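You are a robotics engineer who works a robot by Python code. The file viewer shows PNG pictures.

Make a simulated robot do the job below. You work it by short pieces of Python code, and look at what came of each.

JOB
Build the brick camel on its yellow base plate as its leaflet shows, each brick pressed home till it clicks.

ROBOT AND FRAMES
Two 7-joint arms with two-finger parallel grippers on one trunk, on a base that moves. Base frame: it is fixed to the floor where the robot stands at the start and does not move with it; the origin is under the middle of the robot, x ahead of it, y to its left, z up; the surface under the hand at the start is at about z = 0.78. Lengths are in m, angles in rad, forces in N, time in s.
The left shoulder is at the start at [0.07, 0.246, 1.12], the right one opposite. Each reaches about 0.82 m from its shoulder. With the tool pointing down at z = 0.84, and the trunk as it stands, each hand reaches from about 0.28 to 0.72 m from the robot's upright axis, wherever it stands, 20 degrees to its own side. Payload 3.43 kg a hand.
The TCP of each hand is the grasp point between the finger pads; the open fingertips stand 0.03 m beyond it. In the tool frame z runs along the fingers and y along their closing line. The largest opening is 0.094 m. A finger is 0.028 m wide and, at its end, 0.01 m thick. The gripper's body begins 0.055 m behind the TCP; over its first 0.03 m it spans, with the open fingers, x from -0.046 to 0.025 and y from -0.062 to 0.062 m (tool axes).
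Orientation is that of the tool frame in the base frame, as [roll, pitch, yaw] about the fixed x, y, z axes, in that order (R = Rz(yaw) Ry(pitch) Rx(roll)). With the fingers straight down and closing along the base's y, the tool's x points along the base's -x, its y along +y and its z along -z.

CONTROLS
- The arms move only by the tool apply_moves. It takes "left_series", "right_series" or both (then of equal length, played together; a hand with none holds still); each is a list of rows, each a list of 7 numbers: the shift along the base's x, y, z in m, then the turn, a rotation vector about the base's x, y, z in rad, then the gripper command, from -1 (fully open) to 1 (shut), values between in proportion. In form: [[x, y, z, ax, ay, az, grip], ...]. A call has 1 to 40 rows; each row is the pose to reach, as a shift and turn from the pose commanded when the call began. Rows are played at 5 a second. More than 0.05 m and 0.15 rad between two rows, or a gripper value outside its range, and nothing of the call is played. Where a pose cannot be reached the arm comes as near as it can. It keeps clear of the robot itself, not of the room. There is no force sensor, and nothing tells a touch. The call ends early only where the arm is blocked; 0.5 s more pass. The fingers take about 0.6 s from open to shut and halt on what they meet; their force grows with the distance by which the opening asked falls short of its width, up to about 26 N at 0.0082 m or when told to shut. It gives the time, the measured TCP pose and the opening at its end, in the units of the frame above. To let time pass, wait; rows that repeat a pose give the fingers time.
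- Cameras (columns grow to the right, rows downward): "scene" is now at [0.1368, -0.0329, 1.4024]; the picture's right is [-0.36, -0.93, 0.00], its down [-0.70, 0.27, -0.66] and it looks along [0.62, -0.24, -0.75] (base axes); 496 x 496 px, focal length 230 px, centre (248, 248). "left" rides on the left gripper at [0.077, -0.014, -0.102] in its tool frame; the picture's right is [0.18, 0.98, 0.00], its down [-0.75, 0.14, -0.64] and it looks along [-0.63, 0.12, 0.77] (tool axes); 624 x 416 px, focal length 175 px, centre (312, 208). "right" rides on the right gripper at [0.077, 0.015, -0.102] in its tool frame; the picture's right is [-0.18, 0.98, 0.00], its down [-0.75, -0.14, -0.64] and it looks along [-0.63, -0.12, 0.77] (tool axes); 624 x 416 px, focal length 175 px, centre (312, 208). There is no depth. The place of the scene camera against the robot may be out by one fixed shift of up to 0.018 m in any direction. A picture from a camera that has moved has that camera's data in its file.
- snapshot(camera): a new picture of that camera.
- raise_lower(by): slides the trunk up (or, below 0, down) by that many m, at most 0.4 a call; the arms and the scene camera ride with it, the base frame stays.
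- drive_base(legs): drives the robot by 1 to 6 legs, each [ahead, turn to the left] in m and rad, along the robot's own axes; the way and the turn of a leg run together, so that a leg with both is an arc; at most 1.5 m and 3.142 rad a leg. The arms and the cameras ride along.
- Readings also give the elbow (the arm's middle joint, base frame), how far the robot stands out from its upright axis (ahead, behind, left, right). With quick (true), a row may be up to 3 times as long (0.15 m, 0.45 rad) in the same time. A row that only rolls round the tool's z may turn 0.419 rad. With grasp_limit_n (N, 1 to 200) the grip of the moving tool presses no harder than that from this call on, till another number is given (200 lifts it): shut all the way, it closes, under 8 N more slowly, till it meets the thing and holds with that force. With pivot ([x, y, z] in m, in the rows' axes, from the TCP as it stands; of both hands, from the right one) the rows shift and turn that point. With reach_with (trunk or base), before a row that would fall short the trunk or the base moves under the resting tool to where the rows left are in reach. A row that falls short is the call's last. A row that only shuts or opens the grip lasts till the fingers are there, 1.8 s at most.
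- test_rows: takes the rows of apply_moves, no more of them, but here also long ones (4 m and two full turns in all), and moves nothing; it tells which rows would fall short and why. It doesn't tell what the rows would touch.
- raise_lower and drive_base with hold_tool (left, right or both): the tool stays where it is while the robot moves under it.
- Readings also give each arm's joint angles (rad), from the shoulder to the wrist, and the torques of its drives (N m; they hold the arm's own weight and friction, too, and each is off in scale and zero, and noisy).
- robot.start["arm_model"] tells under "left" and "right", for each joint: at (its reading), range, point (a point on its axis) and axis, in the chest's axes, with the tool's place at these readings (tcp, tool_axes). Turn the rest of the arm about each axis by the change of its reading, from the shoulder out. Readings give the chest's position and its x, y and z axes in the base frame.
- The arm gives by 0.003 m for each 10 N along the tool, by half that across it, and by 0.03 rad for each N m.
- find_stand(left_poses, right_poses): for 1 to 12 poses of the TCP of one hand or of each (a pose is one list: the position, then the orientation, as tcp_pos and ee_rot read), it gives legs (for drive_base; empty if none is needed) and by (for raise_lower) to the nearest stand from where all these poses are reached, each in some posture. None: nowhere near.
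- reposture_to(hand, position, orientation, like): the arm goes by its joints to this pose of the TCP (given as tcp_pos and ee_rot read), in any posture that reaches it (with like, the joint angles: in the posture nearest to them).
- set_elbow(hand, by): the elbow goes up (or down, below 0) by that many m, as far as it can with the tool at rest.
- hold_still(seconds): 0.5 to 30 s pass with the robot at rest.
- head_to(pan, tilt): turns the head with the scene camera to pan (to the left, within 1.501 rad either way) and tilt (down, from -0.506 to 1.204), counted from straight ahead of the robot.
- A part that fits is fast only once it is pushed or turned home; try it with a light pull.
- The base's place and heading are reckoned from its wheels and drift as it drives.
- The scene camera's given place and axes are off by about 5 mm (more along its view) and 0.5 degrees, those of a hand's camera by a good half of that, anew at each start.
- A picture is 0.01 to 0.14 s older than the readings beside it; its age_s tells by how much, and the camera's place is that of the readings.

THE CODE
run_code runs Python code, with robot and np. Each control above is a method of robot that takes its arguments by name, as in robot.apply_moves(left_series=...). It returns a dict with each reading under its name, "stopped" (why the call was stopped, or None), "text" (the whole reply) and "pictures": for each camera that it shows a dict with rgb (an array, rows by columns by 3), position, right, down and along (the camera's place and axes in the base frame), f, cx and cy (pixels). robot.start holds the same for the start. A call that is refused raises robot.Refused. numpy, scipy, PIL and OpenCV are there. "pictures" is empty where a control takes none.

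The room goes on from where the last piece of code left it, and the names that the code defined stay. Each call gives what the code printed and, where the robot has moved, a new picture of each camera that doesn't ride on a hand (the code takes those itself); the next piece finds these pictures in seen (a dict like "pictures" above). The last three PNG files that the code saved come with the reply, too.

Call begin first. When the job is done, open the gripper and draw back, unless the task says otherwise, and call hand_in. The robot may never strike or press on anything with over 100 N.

Request:
begin()

```text
The code runs in /workdir/runs/start0.
time_s: 0.0
left_tcp_pos: [0.5788, 0.1818, 1.031]
left_ee_rot: [3.141, 0.0, -3.142]
left_width: 0.0941
left_joint angles: [2.494, -0.007, 0.178, 1.36, 0.269, -1.349, 0.574]
left_joint torques: [16.1, 3.41, 2.47, -7.14, -0.14, 0.26, -0.21]
left_elbow: [0.2695, 0.238, 1.3313]
right_tcp_pos: [0.374, -0.1972, 1.026]
right_ee_rot: [-3.141, 0.005, -3.14]
right_width: 0.0939
right_joint angles: [2.96, 0.55, 0.401, 2.257, -0.344, -1.225, 1.087]
right_joint torques: [10.43, -3.46, 4.06, -7.61, 0.07, 0.07, 0.11]
right_elbow: [0.1425, -0.3868, 1.3631]
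trunk travel left (down, up): [-0.7, 0.14]
robot x, y, heading: [-0.0018, -0.0017, 0.002]
stands out: [0.637, 0.272, 0.309, 0.462]
chest position: [0.0006, -0.0009, 1.1194]
chest axes: [[1.0, 0.0, -0.0001], [0.0, 1.0, 0.0], [0.0001, 0.0, 1.0]]
head pan, tilt: [-0.363, 0.846]
at 0 s; pictures: scene
```

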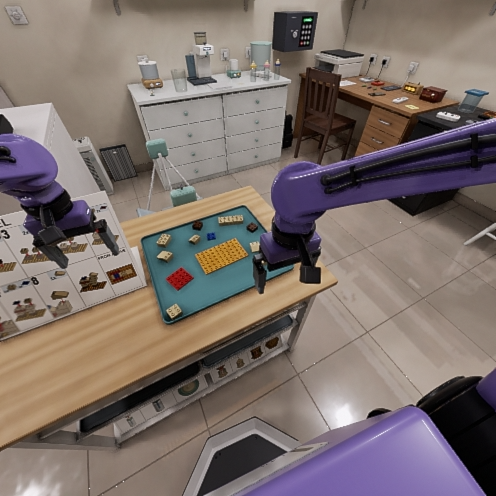

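```python
from PIL import Image
import cv2, os
print(robot.start.keys())
print(robot.start['arm_model'])
def save(p,name,scale=2):
    im=Image.fromarray(p['rgb'])
    im=im.resize((im.width*scale,im.height*scale),Image.LANCZOS)
    im.save(name)
r=robot.snapshot(camera='left'); print(r['text']); pl=r['pictures']['left']; save(pl,'l.png')
r=robot.snapshot(camera='right'); pr=r['pictures']['right']; save(pr,'r.png')
r=robot.snapshot(camera='scene'); ps=r['pictures']['scene']; save(ps,'s.png')
print({k:v for k,v in pl.items() if k!='rgb'})
```

```text
dict_keys(['stopped', 'text', 'time_s', 'left_tcp_pos', 'left_ee_rot', 'left_width', 'left_joint angles', 'left_joint torques', 'left_elbow', 'right_tcp_pos', 'right_ee_rot', 'right_width', 'right_joint angles', 'right_joint torques', 'right_elbow', 'trunk travel left (down, up)', 'robot x, y, heading', 'stands out', 'chest position', 'chest axes', 'head pan, tilt', 'pictures', 'arm_model'])
{'left': {'at': [2.4939, -0.00646, 0.17802, 1.36014, 0.26843, -1.34914, 0.57352], 'range': [[-1.15192, 2.96706], [-0.40143, 2.56563], [-2.56563, 2.56563], [0.03491, 2.51327], [-2.86234, 2.86234], [-2.86234, 2.86234], [-3.00197, 3.00197]], 'point': [[0.0698, 0.1771, 0.0001], [0.0698, 0.2463, 0.0001], [0.1222, 0.2458, 0.0693], [0.2678, 0.2392, 0.2134], [0.376, 0.2215, 0.1958], [0.5791, 0.1818, 0.1015], [0.5791, 0.1818, 0.0465]], 'axis': [[0.0, -1.0, 0.0], [-0.7976, 0.0, 0.6032], [-0.6032, 0.0064, -0.7975], [0.145, 0.9842, -0.1018], [-0.8931, 0.1745, 0.4147], [-0.47, -0.7274, 0.5], [-0.0004, 0.0, 1.0]], 'slides': [False, False, False, False, False, False, False], 'tcp': [0.5792, 0.1818, -0.0885], 'tool_axes': [[-1.0, -0.0001, -0.0004], [-0.0001, 1.0, 0.0], [0.0004, 0.0, -1.0]]}, 'right': {'at': [2.96008, 0.5496, 0.40212, 2.25619, -0.34366,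 -1.22487, 1.08717], 'range': [[-1.15192, 2.96706], [-0.40143, 2.56563], [-2.56563, 2.56563], [0.03491, 2.51327], [-2.86234, 2.86234], [-2.86234, 2.86234], [-3.00197, 3.00197]], 'point': [[0.0698, -0.177, 0.0001], [0.0698, -0.2462, 0.0001], [0.0832, -0.2916, 0.0729], [0.1423, -0.3876, 0.244], [0.2312, -0.3303, 0.21], [0.3749, -0.1963, 0.0954], [0.375, -0.1963, 0.0404]], 'axis': [[0.0, -1.0, 0.0], [0.9836, 0.0, -0.1804], [0.1538, -0.5224, 0.8387], [-0.2982, 0.7847, 0.5434], [0.6319, 0.589, -0.5038], [0.768, -0.4015, -0.4991], [0.0013, -0.0004, -1.0]], 'slides': [False, False, False, False, False, False, False], 'tcp': [0.3751, -0.1964, -0.0946], 'tool_axes': [[-1.0, -0.0018, -0.0013], [-0.0018, 1.0, -0.0004], [0.0013, -0.0004, -1.0]]}}
taken
{'position': array([0.5026, 0.1682, 1.1324]), 'right': array([-0.1841,  0.9829,  0.0016]), 'down': array([0.753 , 0.14  , 0.6429]), 'along': array([ 0.6317,  0.1196, -0.7659]), 'f': 175.1, 'cx': 312.0, 'cy': 208.0, 'age_s': 0.037}
at 0 s; pictures: l.png, r.png, s.png
```

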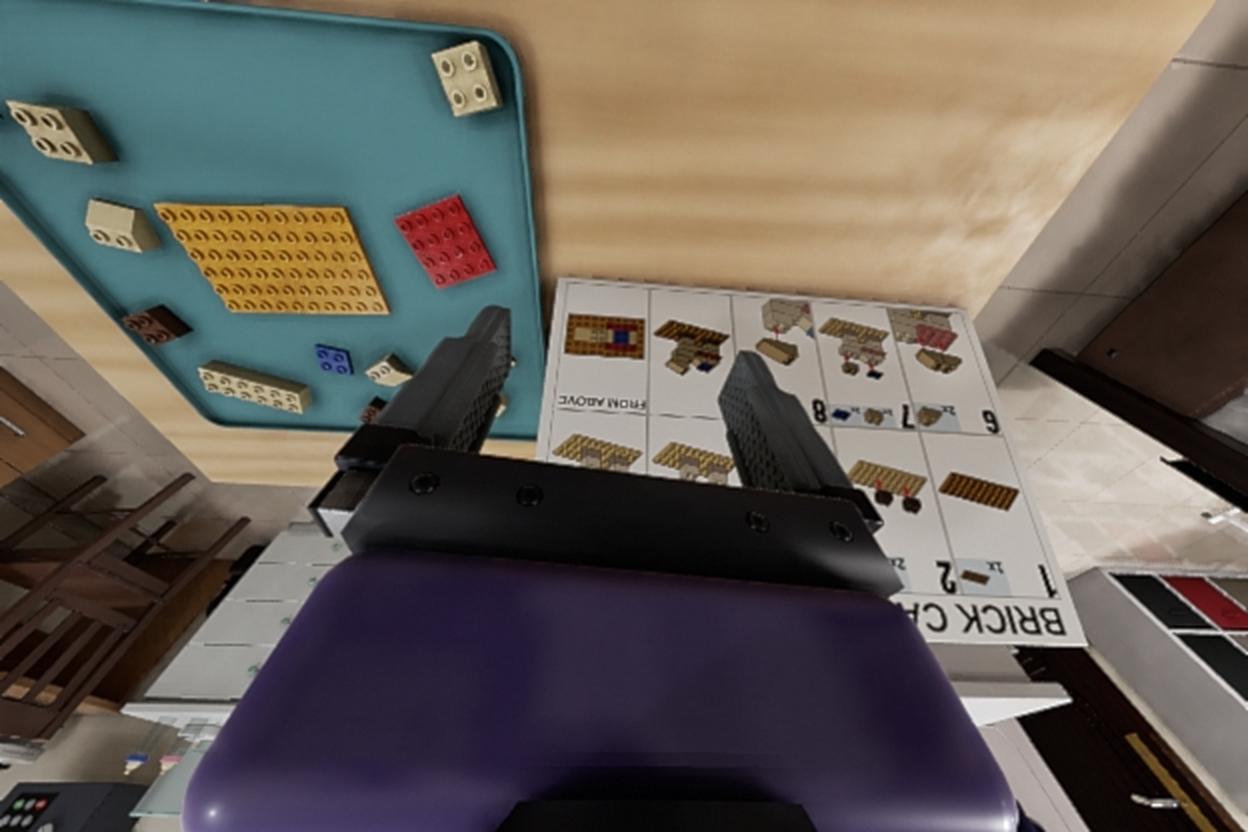

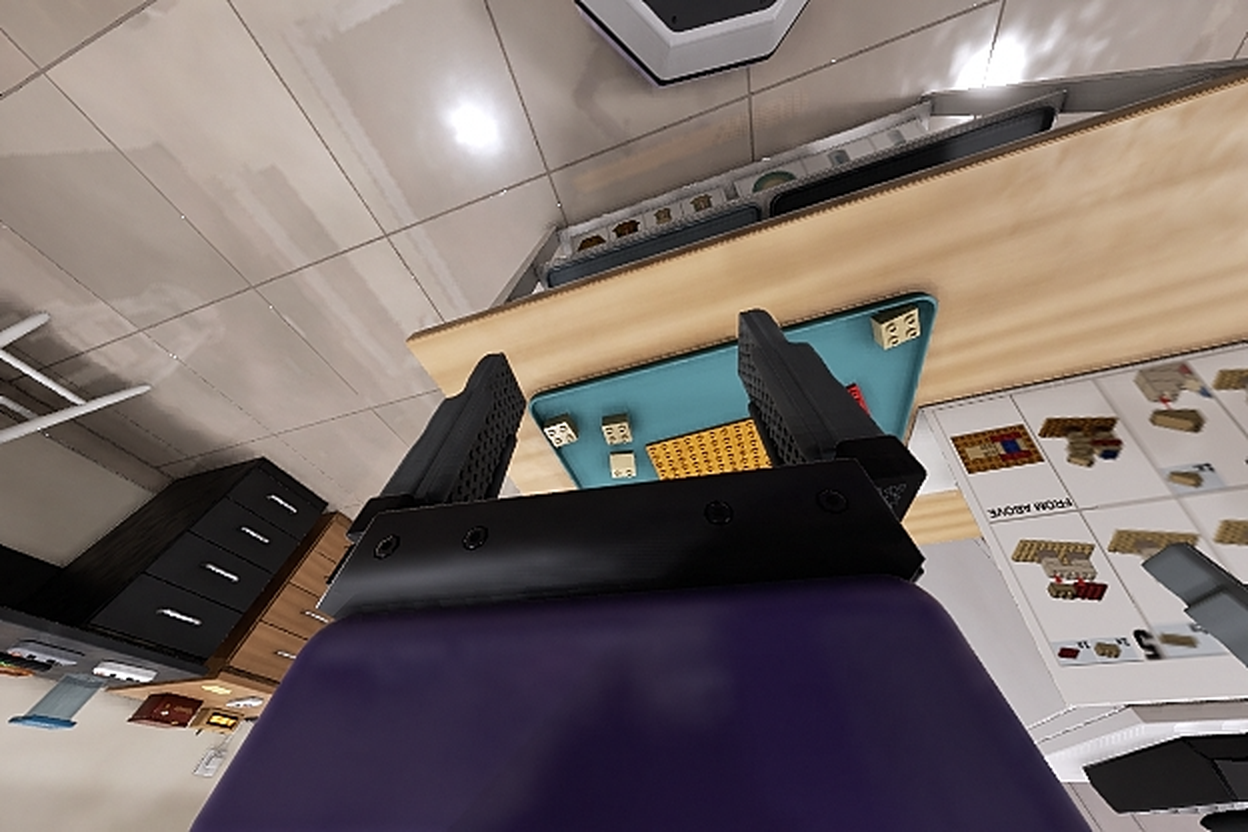

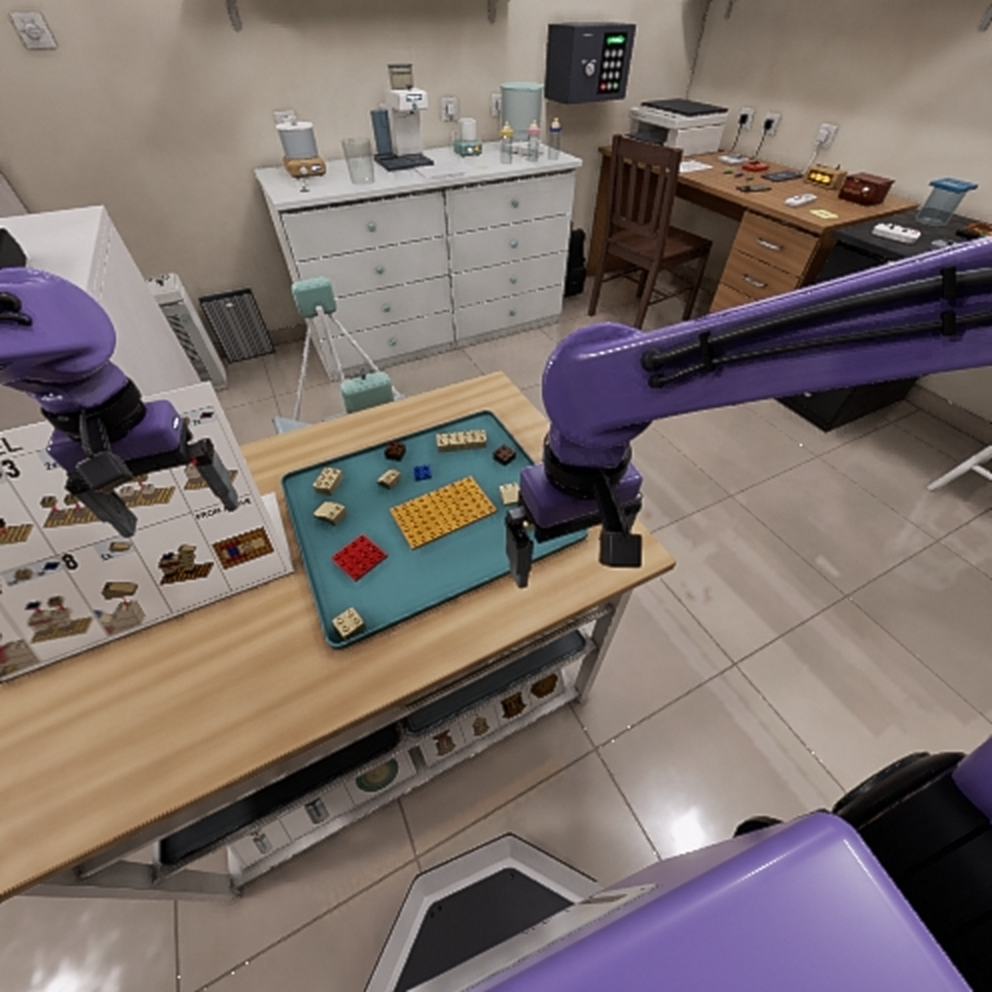

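```python
from scipy.spatial.transform import Rotation as Ro
import time
np.set_printoptions(precision=4,suppress=True,linewidth=160)
def ray(p,u,v):
    d=np.array(p['along'])+np.array(p['right'])*(u-p['cx'])/p['f']+np.array(p['down'])*(v-p['cy'])/p['f']
    return np.array(p['position']),d/np.linalg.norm(d)
def onz(p,u,v,z):
    o,d=ray(p,u,v); return o+d*(z-o[2])/d[2]
def proj(p,X):
    X=np.asarray(X,float)-np.array(p['position'])
    z=X@np.array(p['along'])
    return np.stack([p['cx']+p['f']*(X@np.array(p['right']))/z,p['cy']+p['f']*(X@np.array(p['down']))/z],-1)
def tri(*obs):
    A=np.zeros((3,3));b=np.zeros(3)
    for p,u,v in obs:
        o,d=ray(p,u,v);M=np.eye(3)-np.outer(d,d);A+=M;b+=M@o
    X=np.linalg.solve(A,b)
    return X,[proj(p,X)-[u,v] for p,u,v in obs]
print(ps['position'],ps['f'])
print('leaflet bottom right',tri((pl,558/2,279/2),(ps,291/2,570/2),(pr,921/2,407/2)))
print('leaflet top right',tri((ps,209/2,382/2),(pr,1073/2,705/2)))
print('plate corners',tri((pl,156/2,204/2),(ps,495/2,511/2),(pr,646/2,446/2)),tri((pl,346/2,207/2),(ps,414/2,548/2)),tri((pl,389/2,313/2),(ps,390/2,511/2)),tri((pl,229/2,312/2),(ps,472/2,476/2)))
print('bl',onz(pl,968/2,308/2,0.785))
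print('table corner',tri((ps,675/2,565/2),(pr,408/2,343/2)))
```

```text
[ 0.1368 -0.0329  1.4024] 229.6
leaflet bottom right (array([0.6254, 0.1291, 0.7851]), [array([ 1.1533, -1.8996]), array([-0.1429, -2.4361]), array([-0.5432, -1.5506])])
leaflet top right (array([0.7503, 0.1357, 1.0516]), [array([ 0.5052, -1.1552]), array([ 0.783 , -1.7239])])
plate corners (array([ 0.6258, -0.2134,  0.7863]), [array([-0.6313, -1.9   ]), array([-0.8986, -2.6029]), array([-0.4988, -2.5963])]) (array([ 0.6035, -0.064 ,  0.769 ]), [array([ 1.2003, -1.4187]), array([ 0.2686, -0.9678])]) (array([ 0.6953, -0.044 ,  0.7757]), [array([ 1.5981, -2.4619]), array([ 0.2146, -1.7179])]) (array([ 0.7236, -0.207 ,  0.7778]), [array([ 1.4575, -2.5435]), array([-0.0126, -1.5844])])
bl [0.5815 0.5442 0.785 ]
table corner (array([ 0.4557, -0.4984,  0.7063]), [array([-0.292 , -3.0737]), array([ 0.1456, -4.2201])])
at 0 s; pictures: none, as the robot has not moved
```

```python
def RM(e): return Ro.from_euler('xyz',e).as_matrix()
st=robot.start
cmd={h:[np.array(st[h+'_tcp_pos'],float),RM(st[h+'_ee_rot'])] for h in ('left','right')}
grip={'left':-1.0,'right':-1.0}
last=dict(st)
def meas(h,r=None):
    r=r or last
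    return np.array(r[h+'_tcp_pos'],float),RM(r[h+'_ee_rot'])
def rows_to(h,p,R,g=None,v=0.03,w=0.1,n=None):
    p0,R0=cmd[h]
    dp=np.array(p,float)-p0; rv=Ro.from_matrix(R@R0.T).as_rotvec()
    if n is None: n=max(1,int(np.ceil(max(np.linalg.norm(dp)/v,np.linalg.norm(rv)/w))))
    g=grip[h] if g is None else g
    return [list(dp*(i+1)/n)+list(rv*(i+1)/n)+[float(g)] for i in range(n)]
def mv(h,p=None,R=None,g=None,v=0.03,w=0.1,n=None,hold=0,verbose=True,**kw):
    global last
    if p is None: p=cmd[h][0]
    if R is None: R=cmd[h][1]
    p=np.array(p,float)
    rows=rows_to(h,p,R,g,v,w,n); rows+= [rows[-1]]*hold
    assert len(rows)<=40,len(rows)
    r=robot.apply_moves(**{h+'_series':rows},**kw)
    last=r
    if g is not None: grip[h]=g
    pm,Rm=meas(h)
    if r['stopped']:
        print('STOPPED',r['stopped']); print(r['text'])
        cmd[h]=[pm,Rm]
    else:
        cmd[h]=[p,R]
    if verbose: print(h,'pos',pm,'err mm',(pm-p)*1000,'rot err',Ro.from_matrix(Rm@R.T).as_rotvec(),'w',r[h+'_width'],'t',r['time_s'])
    return r
def test(h,p,R):
    r=robot.test_rows(**{h+'_series':rows_to(h,p,R,v=0.05,w=0.15)})
    print(r['text']); return r
def snap(c):
    r=robot.snapshot(camera=c); p=r['pictures'][c]
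    if c!='scene':
        p['tcp']=meas(c); p['w']=last[c+'_width']
    return p
def Rtool(yaw=0,pitch=0):
    # fingers down, camera toward robot at yaw 0; pitch>0 swings the fingers forward
    return Ro.from_euler('z',yaw).as_matrix()@Ro.from_euler('y',-pitch).as_matrix()@np.diag([-1.,1,-1])
R=Rtool(0.1,np.radians(60))
test('left',[0.53,0.32,1.02],R)
r=mv('left',[0.53,0.32,1.02],R)
print(r['text'])
a1=snap('left'); 
def saver(p,name,scale=2):
    im=Image.fromarray(p['rgb']).rotate(180)
    im.resize((im.width*scale,im.height*scale),Image.LANCZOS).save(name)
save(a1,'l.png')
```

```text
every row is in reach
left pos [0.5311 0.3191 1.0208] err mm [ 1.1 -0.9  0.8] rot err [-0.0013  0.0001  0.0003] w 0.0941 t 2.9
time_s: 2.9
left_tcp_pos: [0.5311, 0.3191, 1.0208]
left_ee_rot: [-3.139, 1.047, -3.039]
left_width: 0.0941
left_joint angles: [2.855, 0.007, -0.195, 2.335, -0.356, 0.618, 0.012]
left_joint torques: [10.62, 0.65, 0.77, -5.43, -0.16, 0.96, -0.18]
left_elbow: [0.1792, 0.2531, 1.3886]
right_tcp_pos: [0.3742, -0.1974, 1.0259]
right_ee_rot: [-3.141, 0.005, -3.14]
right_width: 0.0939
right_joint angles: [2.96, 0.55, 0.401, 2.257, -0.344, -1.225, 1.087]
right_joint torques: [10.49, -4.07, 4.09, -7.85, 0.08, 0.06, 0.11]
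right_elbow: [0.1425, -0.3868, 1.3631]
left joints allow a turn about the tool's z of: [0.873, -5.061]
trunk travel left (down, up): [-0.7, 0.14]
robot x, y, heading: [-0.0018, -0.0017, 0.002]
stands out: [0.569, 0.272, 0.382, 0.462]
chest position: [0.0007, -0.0011, 1.1194]
chest axes: [[1.0, 0.0, -0.0003], [0.0, 1.0, 0.0003], [0.0003, -0.0003, 1.0]]
head pan, tilt: [-0.363, 0.846]
at 3 s; pictures: scene, l.png
```

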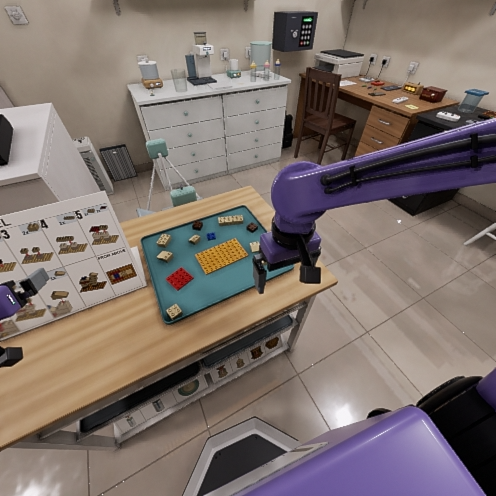

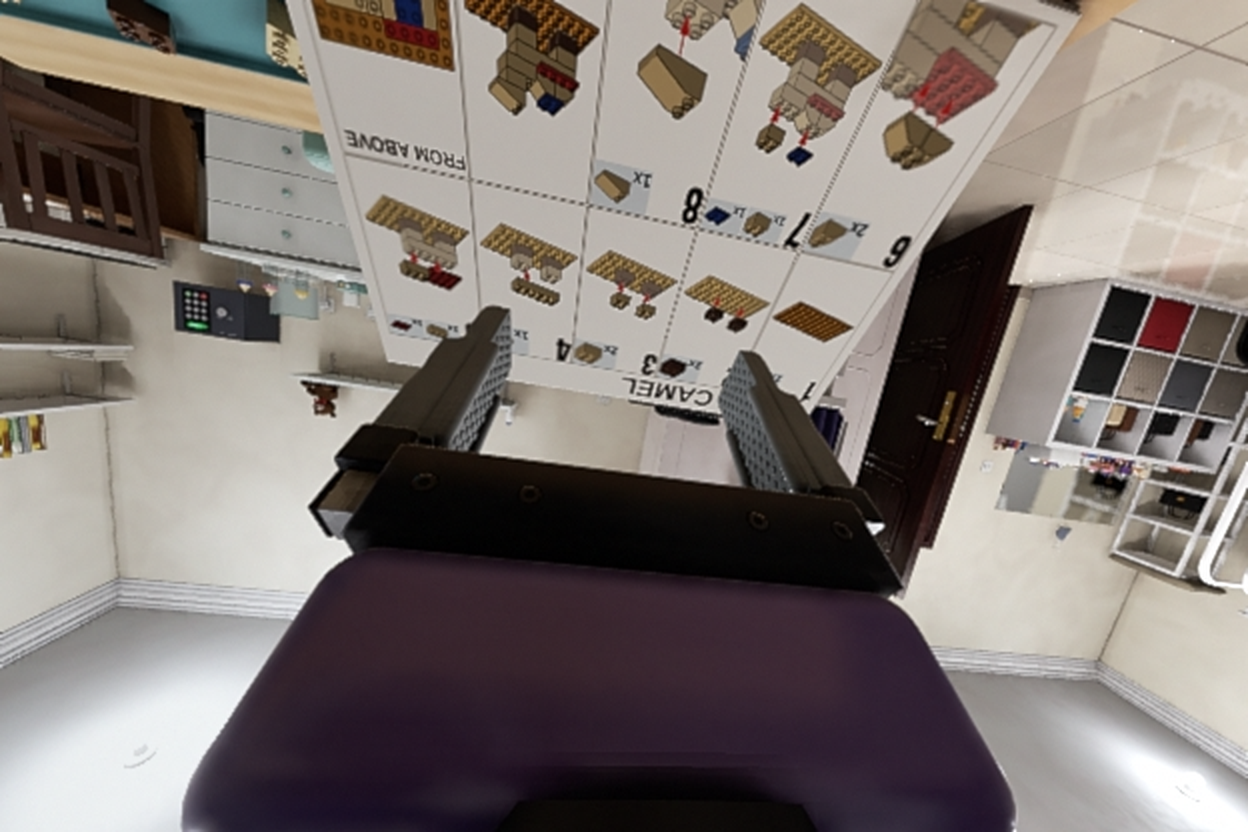

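```python
pts=[]
for o in [((pl,968/2,308/2),(a1,1078/2,8/2)),((pl,647/2,415/2),(a1,471/2,181/2)),((pl,905/2,431/2),(a1,799/2,249/2)),((pr,1073/2,705/2),(a1,388/2,360/2),(ps,209/2,382/2)),((pl,1002/2,434/2),(a1,890/2,267/2))]:
    X,e=tri(*o);print(X,e);pts.append(X)
pts.append([0.6254,0.1291,0.7851])
pts=np.array(pts);c=pts.mean(0);n=np.linalg.svd(pts-c)[2][2];n*=np.sign(n[0]);print(c,n,(pts-c)@n)
LN=n;LC=c
LU=np.cross(LN,[0,0,1]);LU/=np.linalg.norm(LU)  # right
LV=np.cross(LU,LN); print(LU,LV)
print((pts-c)@LU,(pts-c)@LV)
def rect(p,O,U,V,ur,vr,res=0.0003,interp=cv2.INTER_CUBIC):
    us=np.arange(ur[0],ur[1],res);vs=np.arange(vr[1],vr[0],-res)
    uu,vv=np.meshgrid(us,vs)
    X=np.array(O)+uu[...,None]*np.array(U)+vv[...,None]*np.array(V)
    q=proj(p,X).astype(np.float32)-0.5
    return cv2.remap(p['rgb'],q[...,0],q[...,1],interp)
Image.fromarray(rect(a1,LC,LU,LV,(-0.25,0.28),(-0.16,0.2),0.0004)).save('l.png')
```

```text
[0.5811 0.5414 0.7862] [array([-0.5607, -0.1687]), array([0.2272, 0.9924])]
[0.6866 0.2236 0.9045] [array([0.3976, 0.3862]), array([-0.5942, -0.6189])]
[0.6681 0.4654 0.8982] [array([2.7277, 1.0808]), array([-1.4289, -2.4   ])]
[0.7669 0.1444 1.0447] [array([-3.2324, -4.5779]), array([-1.5585,  0.8972]), array([-1.6376, -1.6368])]
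[0.6494 0.5373 0.9046] [array([-0.39  , -0.1181]), array([0.1545, 0.2874])]
[0.6629 0.3402 0.8872] [ 0.8666  0.0836 -0.492 ] [-0.0044  0.0023  0.0095 -0.0037 -0.0038  0.0001]
[ 0.0961 -0.9954  0.    ] [0.4897 0.0473 0.8706]
[-0.2082  0.1184 -0.1241  0.2049 -0.1975  0.2065] [-0.1185  0.0211  0.018   0.1787  0.0178 -0.1173]
at 3 s; pictures: l.png
```

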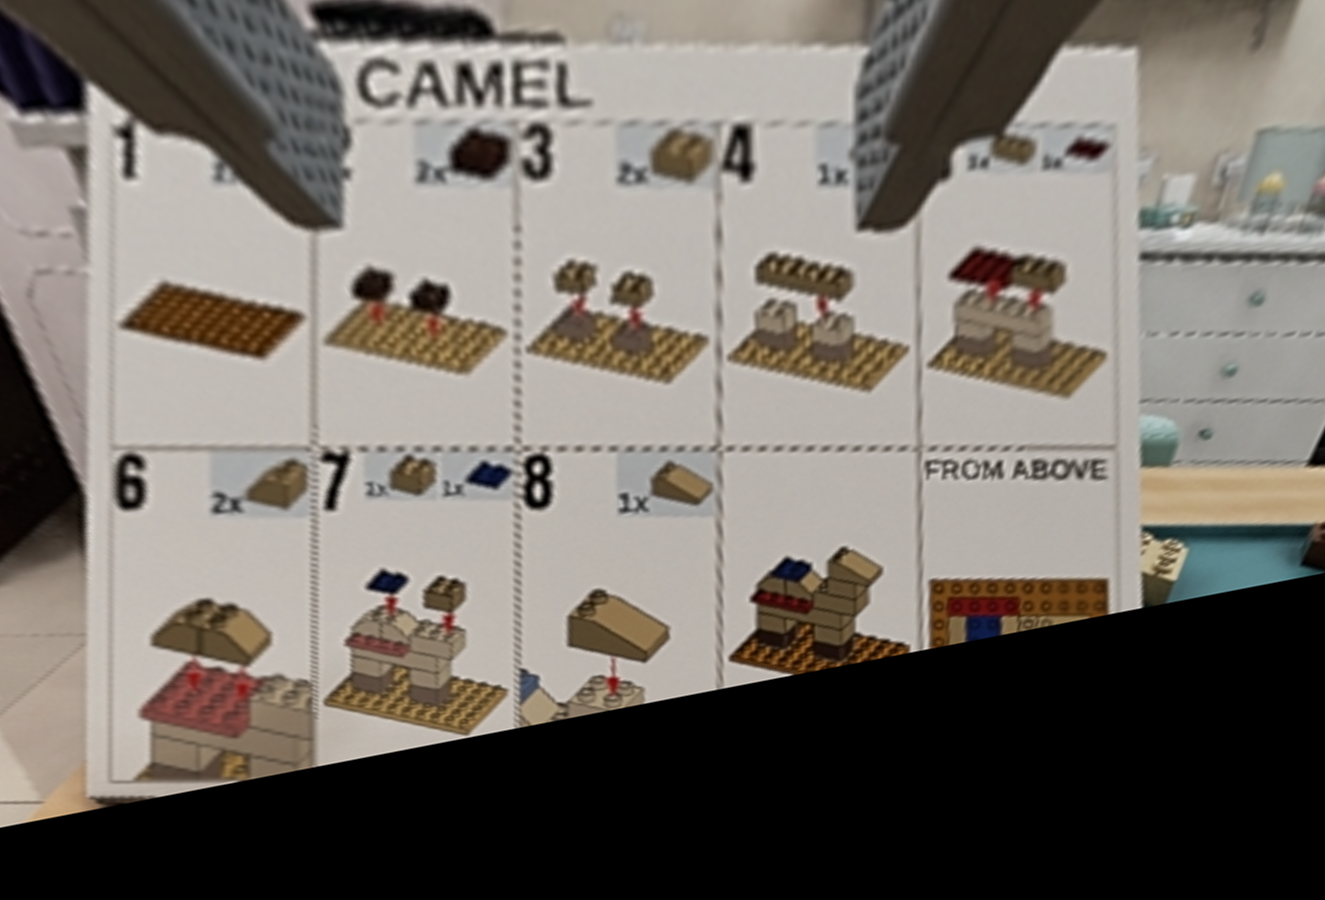

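```python
def leafpose(u,v,d=0.16,tilt=np.radians(5)):
    z=LN*np.cos(tilt)+LV*np.sin(tilt); x=-LV*np.cos(tilt)+LN*np.sin(tilt); y=np.cross(z,x)
    R=np.stack([x,y,z],1)
    cam=LC+u*LU+v*LV-d*LN
    return cam-R@np.array([0.077,-0.014,-0.102]),R
p,R=leafpose(0,0.065); print(p,(p+R[:,2]*0.03-LC)@LN)
L={}
for i,u in enumerate([0.13,0.04,-0.05,-0.12]):
    p,R=leafpose(u,0.05)
    mv('left',p,R,v=0.025)
    L['t%d'%i]=snap('left')
    if i<3: Image.fromarray(rect(L['t%d'%i],LC,LU,LV,(u-0.1,u+0.1),(0.02,0.16),0.00015)).save('t%d.png'%i)
```

```text
[0.6789 0.3558 1.0504] -0.03521329204345913
left pos [0.6841 0.2245 1.0373] err mm [ 0.0401 -1.217   0.0027] rot err [-0.0015  0.0046  0.001 ] w 0.0941 t 5.0
left pos [0.6758 0.3153 1.0364] err mm [ 0.3848 -0.0008 -0.8973] rot err [-0.0017  0.0015  0.0021] w 0.0941 t 6.4
left pos [0.6669 0.4051 1.037 ] err mm [ 0.1296  0.2153 -0.2973] rot err [-0.0027  0.0034 -0.0007] w 0.0941 t 7.8
left pos [0.6596 0.4758 1.0365] err mm [-0.4467  1.239  -0.7973] rot err [-0.0016  0.0015  0.0011] w 0.0941 t 9.0
at 9 s; pictures: scene, t0.png, t1.png, t2.png
```

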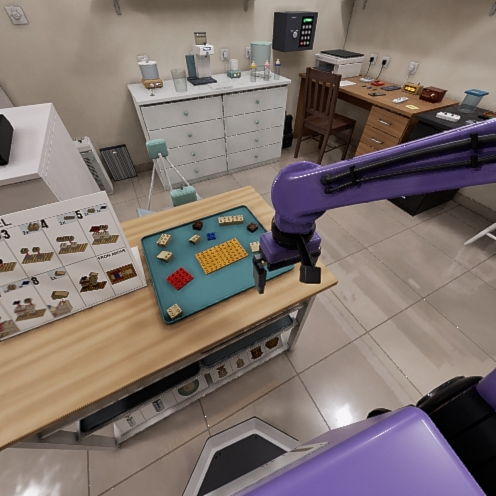

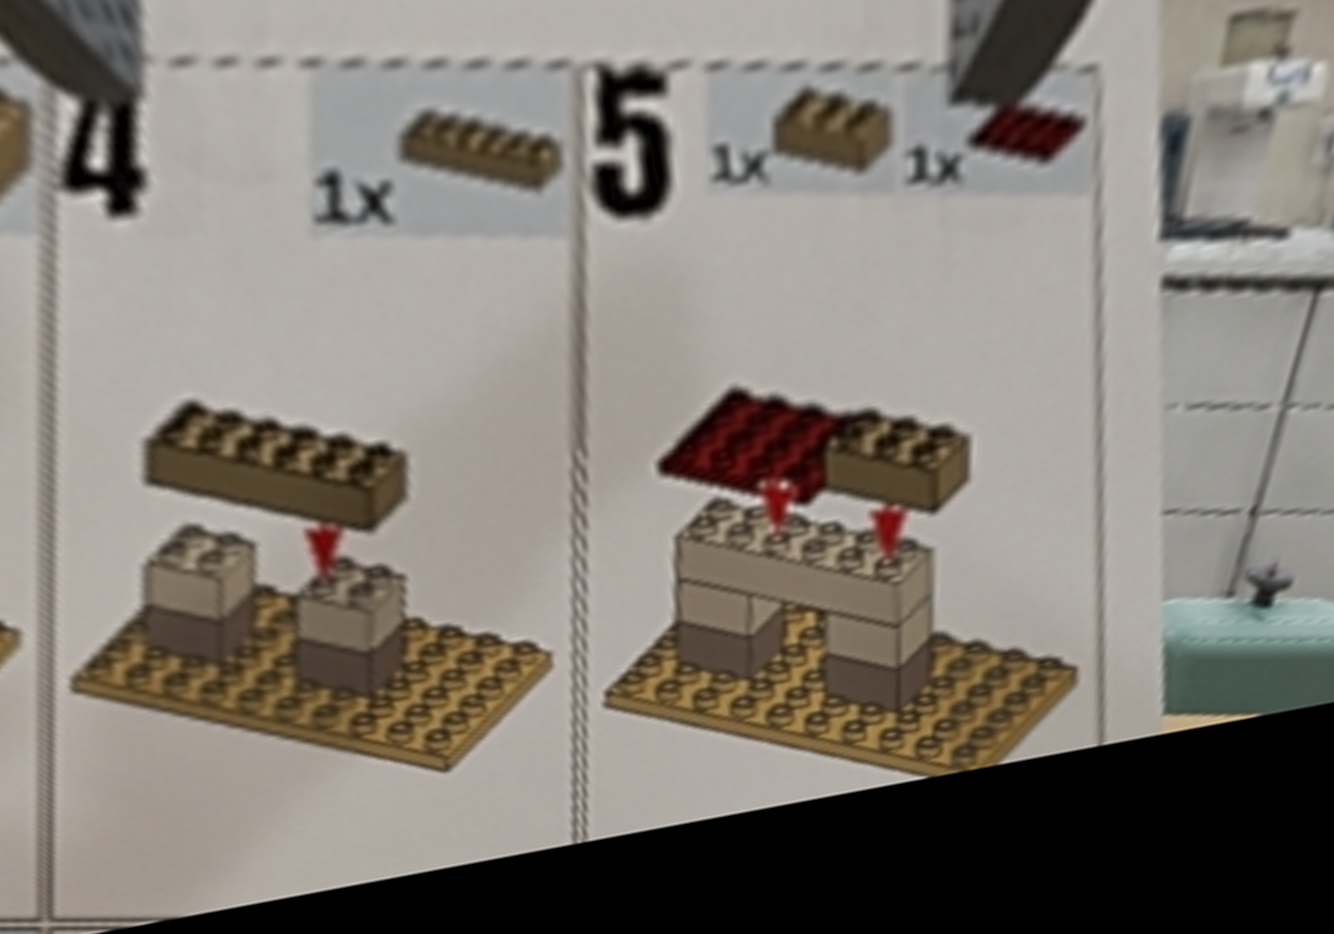

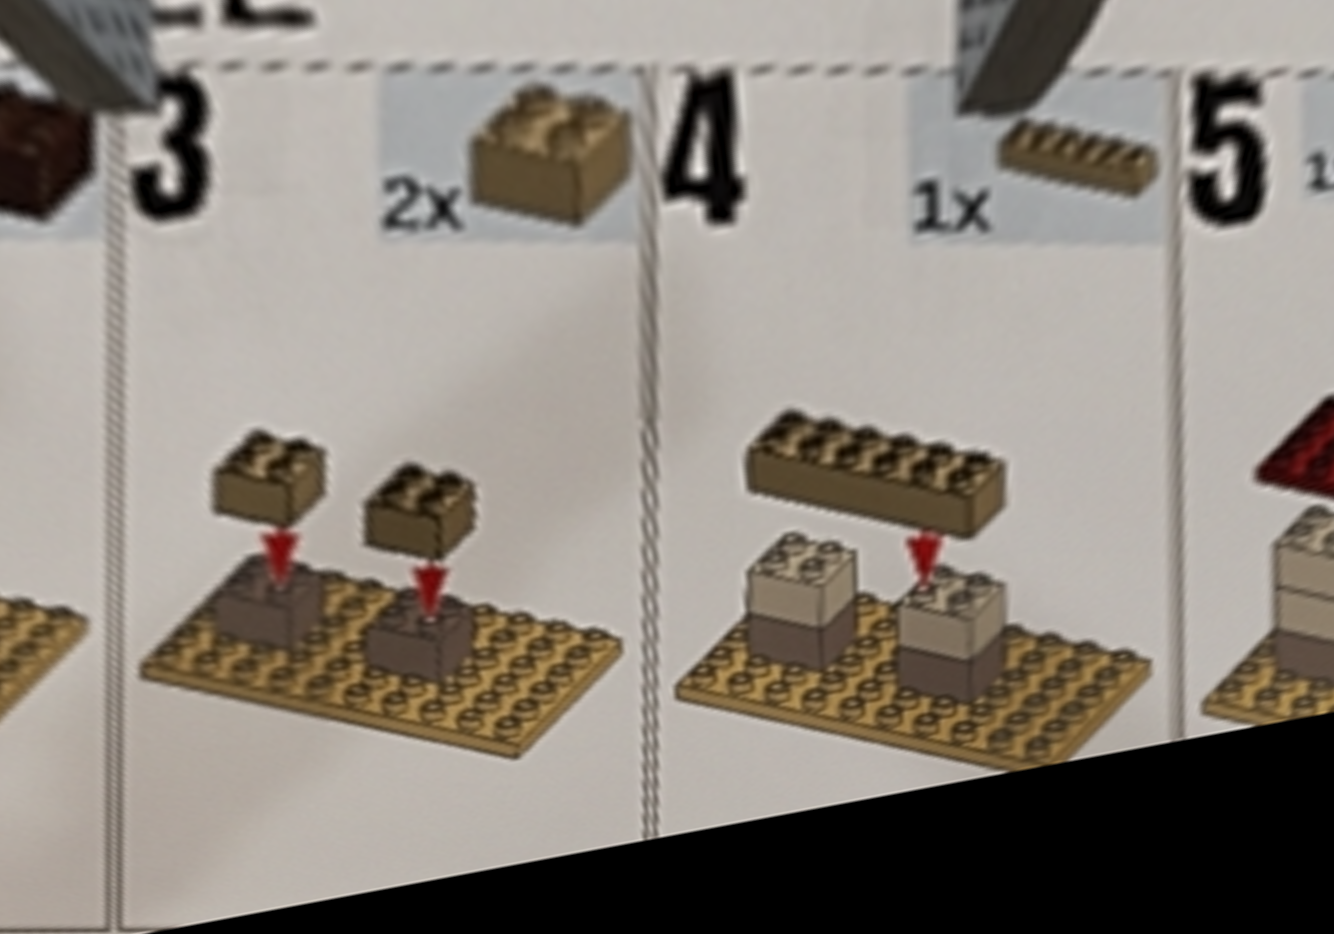

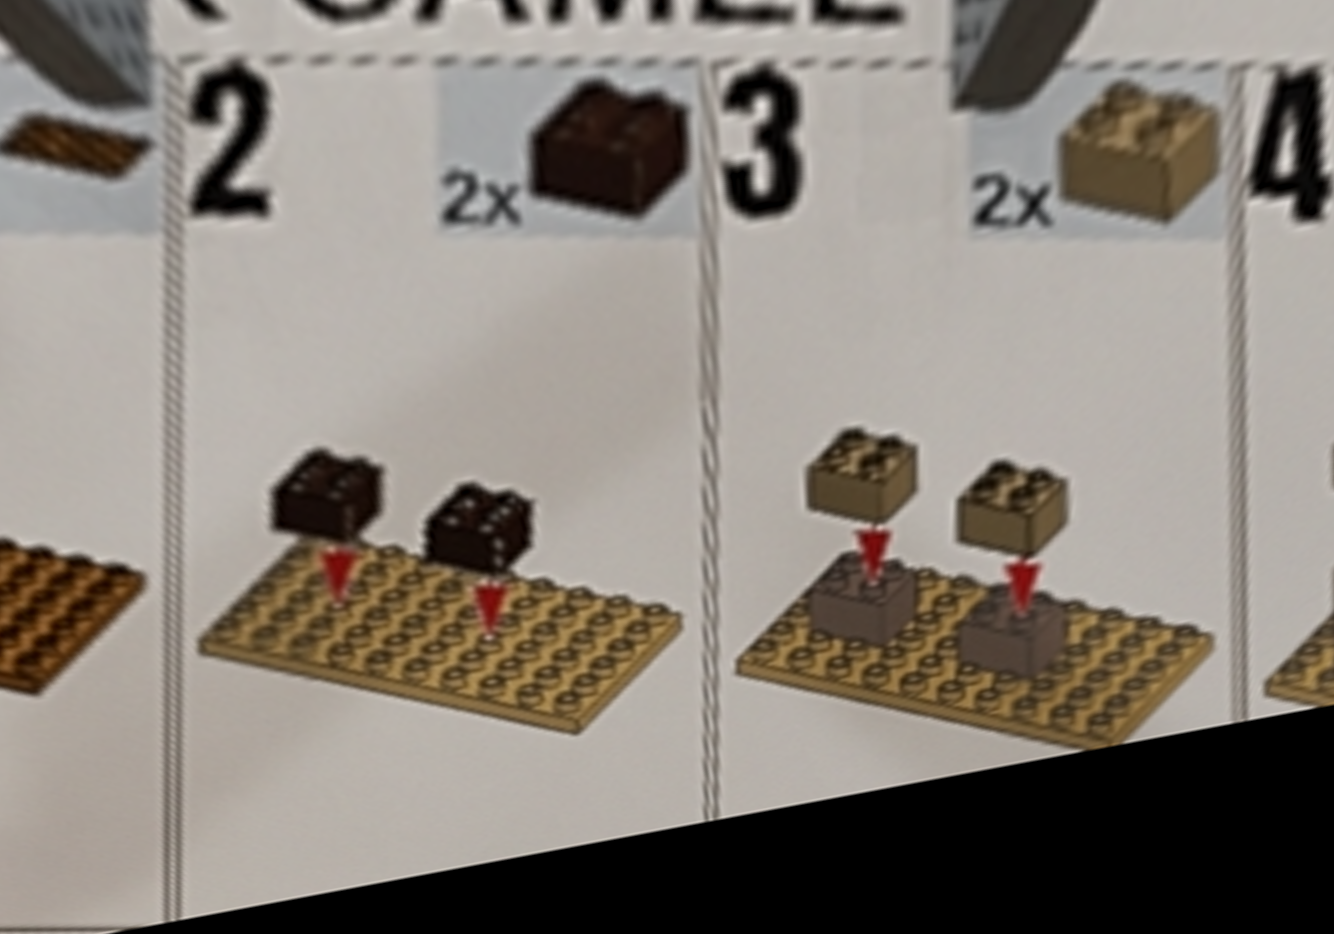

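```python
for i,u in enumerate([-0.12,0.0,0.12]):
    p,R=leafpose(u,-0.085)
    print(p, (p+R@np.array([0.077,-0.014,-0.102])))
    mv('left',p,R,v=0.025)
    L['b%d'%i]=snap('left')
    Image.fromarray(rect(L['b%d'%i],LC,LU,LV,(u-0.1,u+0.1),(-0.12,0.025),0.00015)).save('t%d.png'%i)
```

```text
[0.5939 0.4682 0.9198] [0.4711 0.4423 0.8919]
left pos [0.5952 0.4681 0.9205] err mm [ 1.2649 -0.0813  0.7338] rot err [-0.0025  0.0014  0.0013] w 0.0941 t 10.8
[0.6055 0.3487 0.9198] [0.4826 0.3228 0.8919]
left pos [0.6065 0.3493 0.9197] err mm [ 1.0386  0.5638 -0.0662] rot err [-0.0016  0.0015  0.0011] w 0.0941 t 12.4
[0.617  0.2293 0.9198] [0.4942 0.2034 0.8919]
left pos [0.6181 0.23   0.9189] err mm [ 1.1122  0.709  -0.8662] rot err [-0.0017  0.0015  0.0031] w 0.0941 t 14.0
at 14 s; pictures: scene, t0.png, t1.png, t2.png
```

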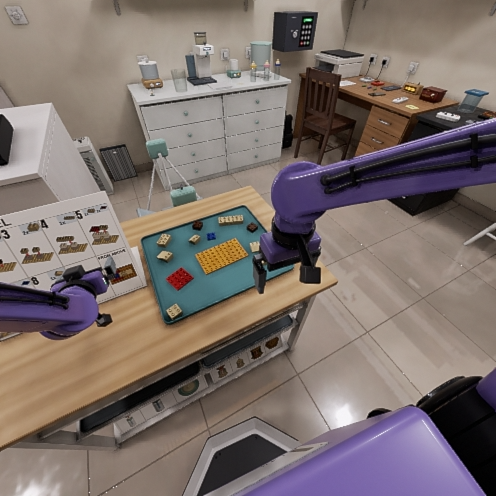

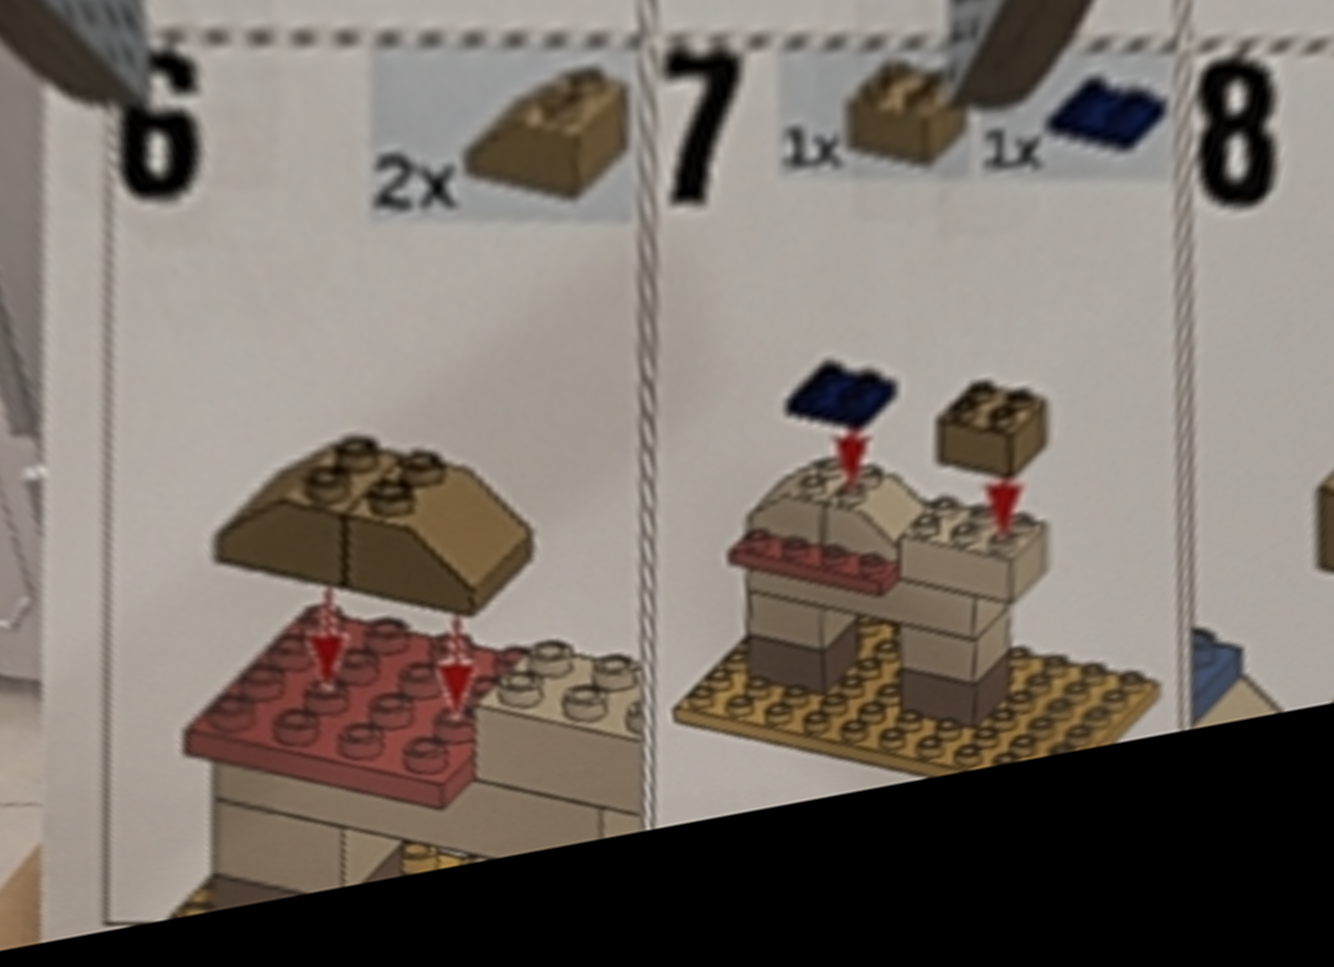

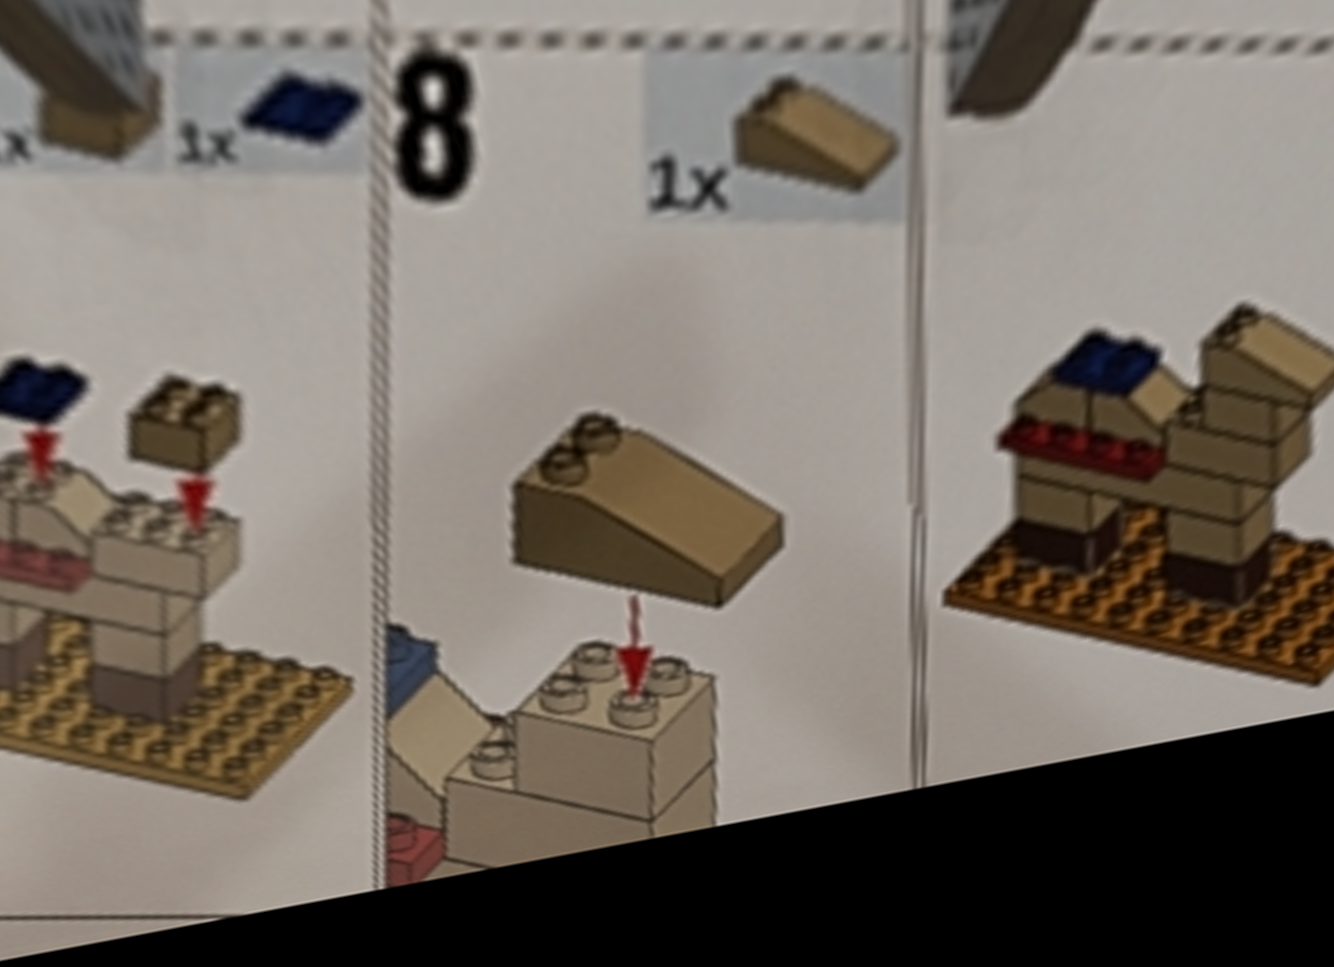

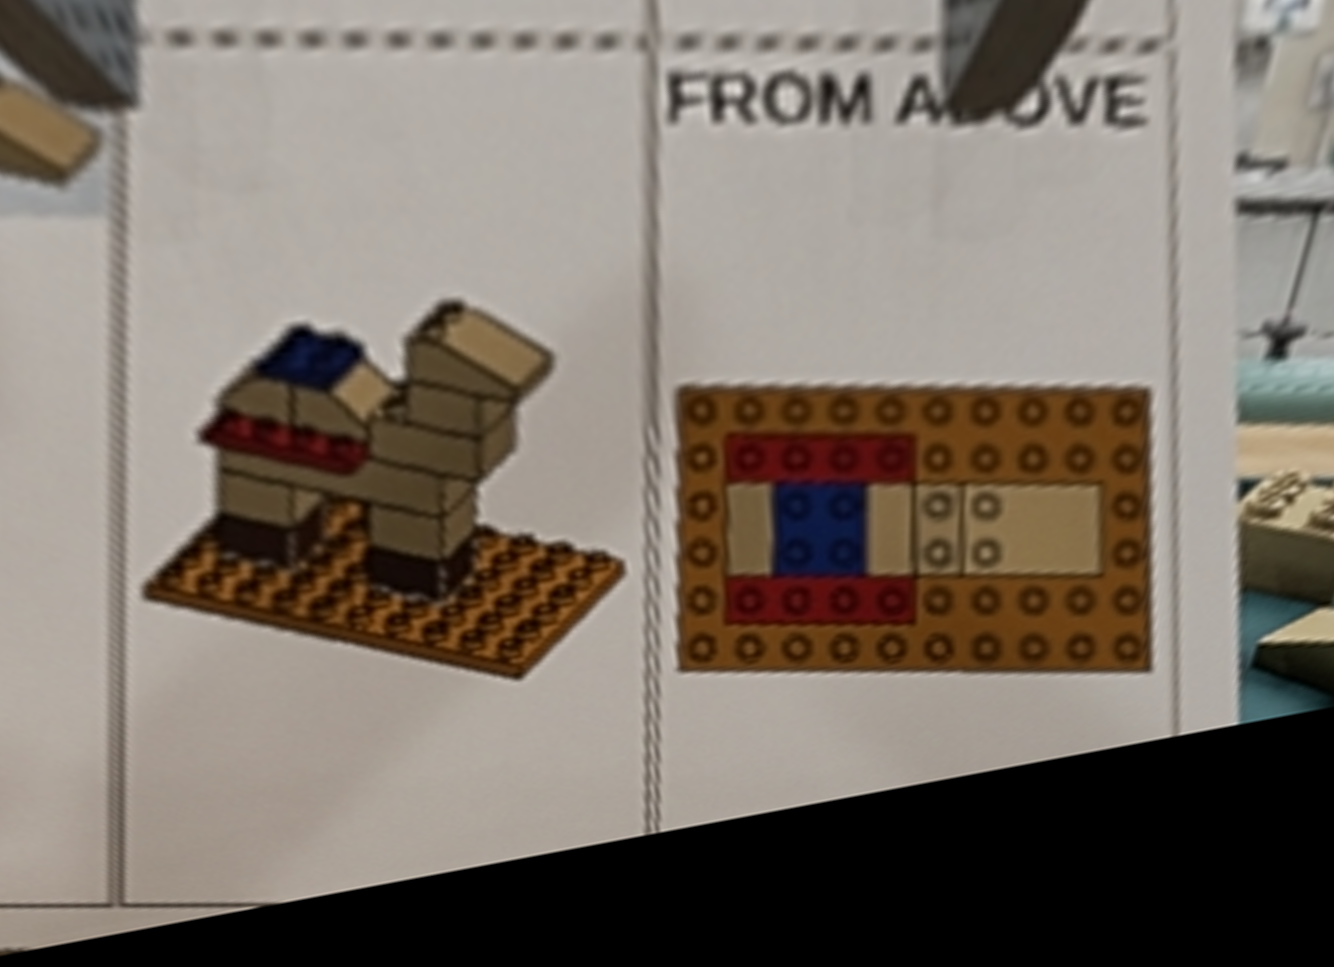

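```python
mv('left',[0.50,0.26,1.02],Rtool(0,np.radians(30)))
mv('left',[0.42,0.28,1.03],Rtool(0,0))
for uv in [(0,893),(675,565),(500,372),(335,648),(283,477),(490,411),(585,535)]:
    print(uv,onz(ps,uv[0]/2,uv[1]/2,0.78))
print('base tip',onz(ps,255,417,0.2), 'leg',onz(ps,581/2,700/2,0.0),onz(ps,236/2,890/2,0.0))
R=Rtool(0,np.radians(-10))
test('right',[0.62,-0.14,1.0],R)
mv('right',[0.62,-0.14,1.0],R)
s1=snap('right');saver(s1,'r.png')
print(last['text'])
```

```text
left pos [0.5007 0.2598 1.0218] err mm [ 0.7 -0.2  1.8] rot err [-0.0014 -0.0014 -0.0014] w 0.0941 t 16.0
left pos [0.4218 0.2808 1.0322] err mm [1.8 0.8 2.2] rot err [ 0.0006 -0.     -0.0006] w 0.0941 t 17.8
(0, 893) [0.3236 0.4402 0.78  ]
(675, 565) [ 0.4118 -0.4431  0.78  ]
(500, 372) [ 1.0146 -0.3767  0.78  ]
(335, 648) [0.4654 0.0832 0.78  ]
(283, 477) [0.8372 0.1286 0.78  ]
(490, 411) [ 0.8844 -0.3032  0.78  ]
(585, 535) [ 0.5157 -0.3371  0.78  ]
base tip [ 0.2265 -0.0987  0.2   ] leg [ 0.4617 -0.4225  0.    ] [0.3697 0.5233 0.    ]
every row is in reach
right pos [ 0.6223 -0.1394  0.9991] err mm [ 2.3  0.6 -0.9] rot err [ 0.0035  0.0085 -0.0002] w 0.0939 t 20.2
time_s: 20.2
left_tcp_pos: [0.4209, 0.2805, 1.0308]
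left_ee_rot: [-3.14, -0.002, 3.141]
left_width: 0.0941
left_joint angles: [2.957, -0.26, -0.225, 2.089, 0.665, -1.122, -0.093]
left_joint torques: [9.79, 3.18, -0.81, -6.72, -0.05, 0.12, -0.15]
left_elbow: [0.1506, 0.179, 1.3903]
right_tcp_pos: [0.6223, -0.1394, 0.9991]
right_ee_rot: [3.138, -0.183, 3.142]
right_width: 0.0939
right_joint angles: [2.039, 0.061, 0.602, 0.796, 0.093, -1.866, 0.963]
right_joint torques: [25.26, -0.33, 2.91, -8.98, 0.03, 0.06, 0.13]
right_elbow: [0.3386, -0.2451, 1.2292]
right joints allow a turn about the tool's z of: [2.269, -4.712]
trunk travel left (down, up): [-0.7, 0.14]
robot x, y, heading: [-0.0018, -0.0017, 0.002]
stands out: [0.718, 0.272, 0.342, 0.322]
chest position: [0.0005, -0.0009, 1.1193]
chest axes: [[1.0, 0.0, -0.0001], [0.0, 1.0, 0.0001], [0.0001, -0.0001, 1.0]]
head pan, tilt: [-0.363, 0.846]
at 20 s; pictures: scene, r.png
```

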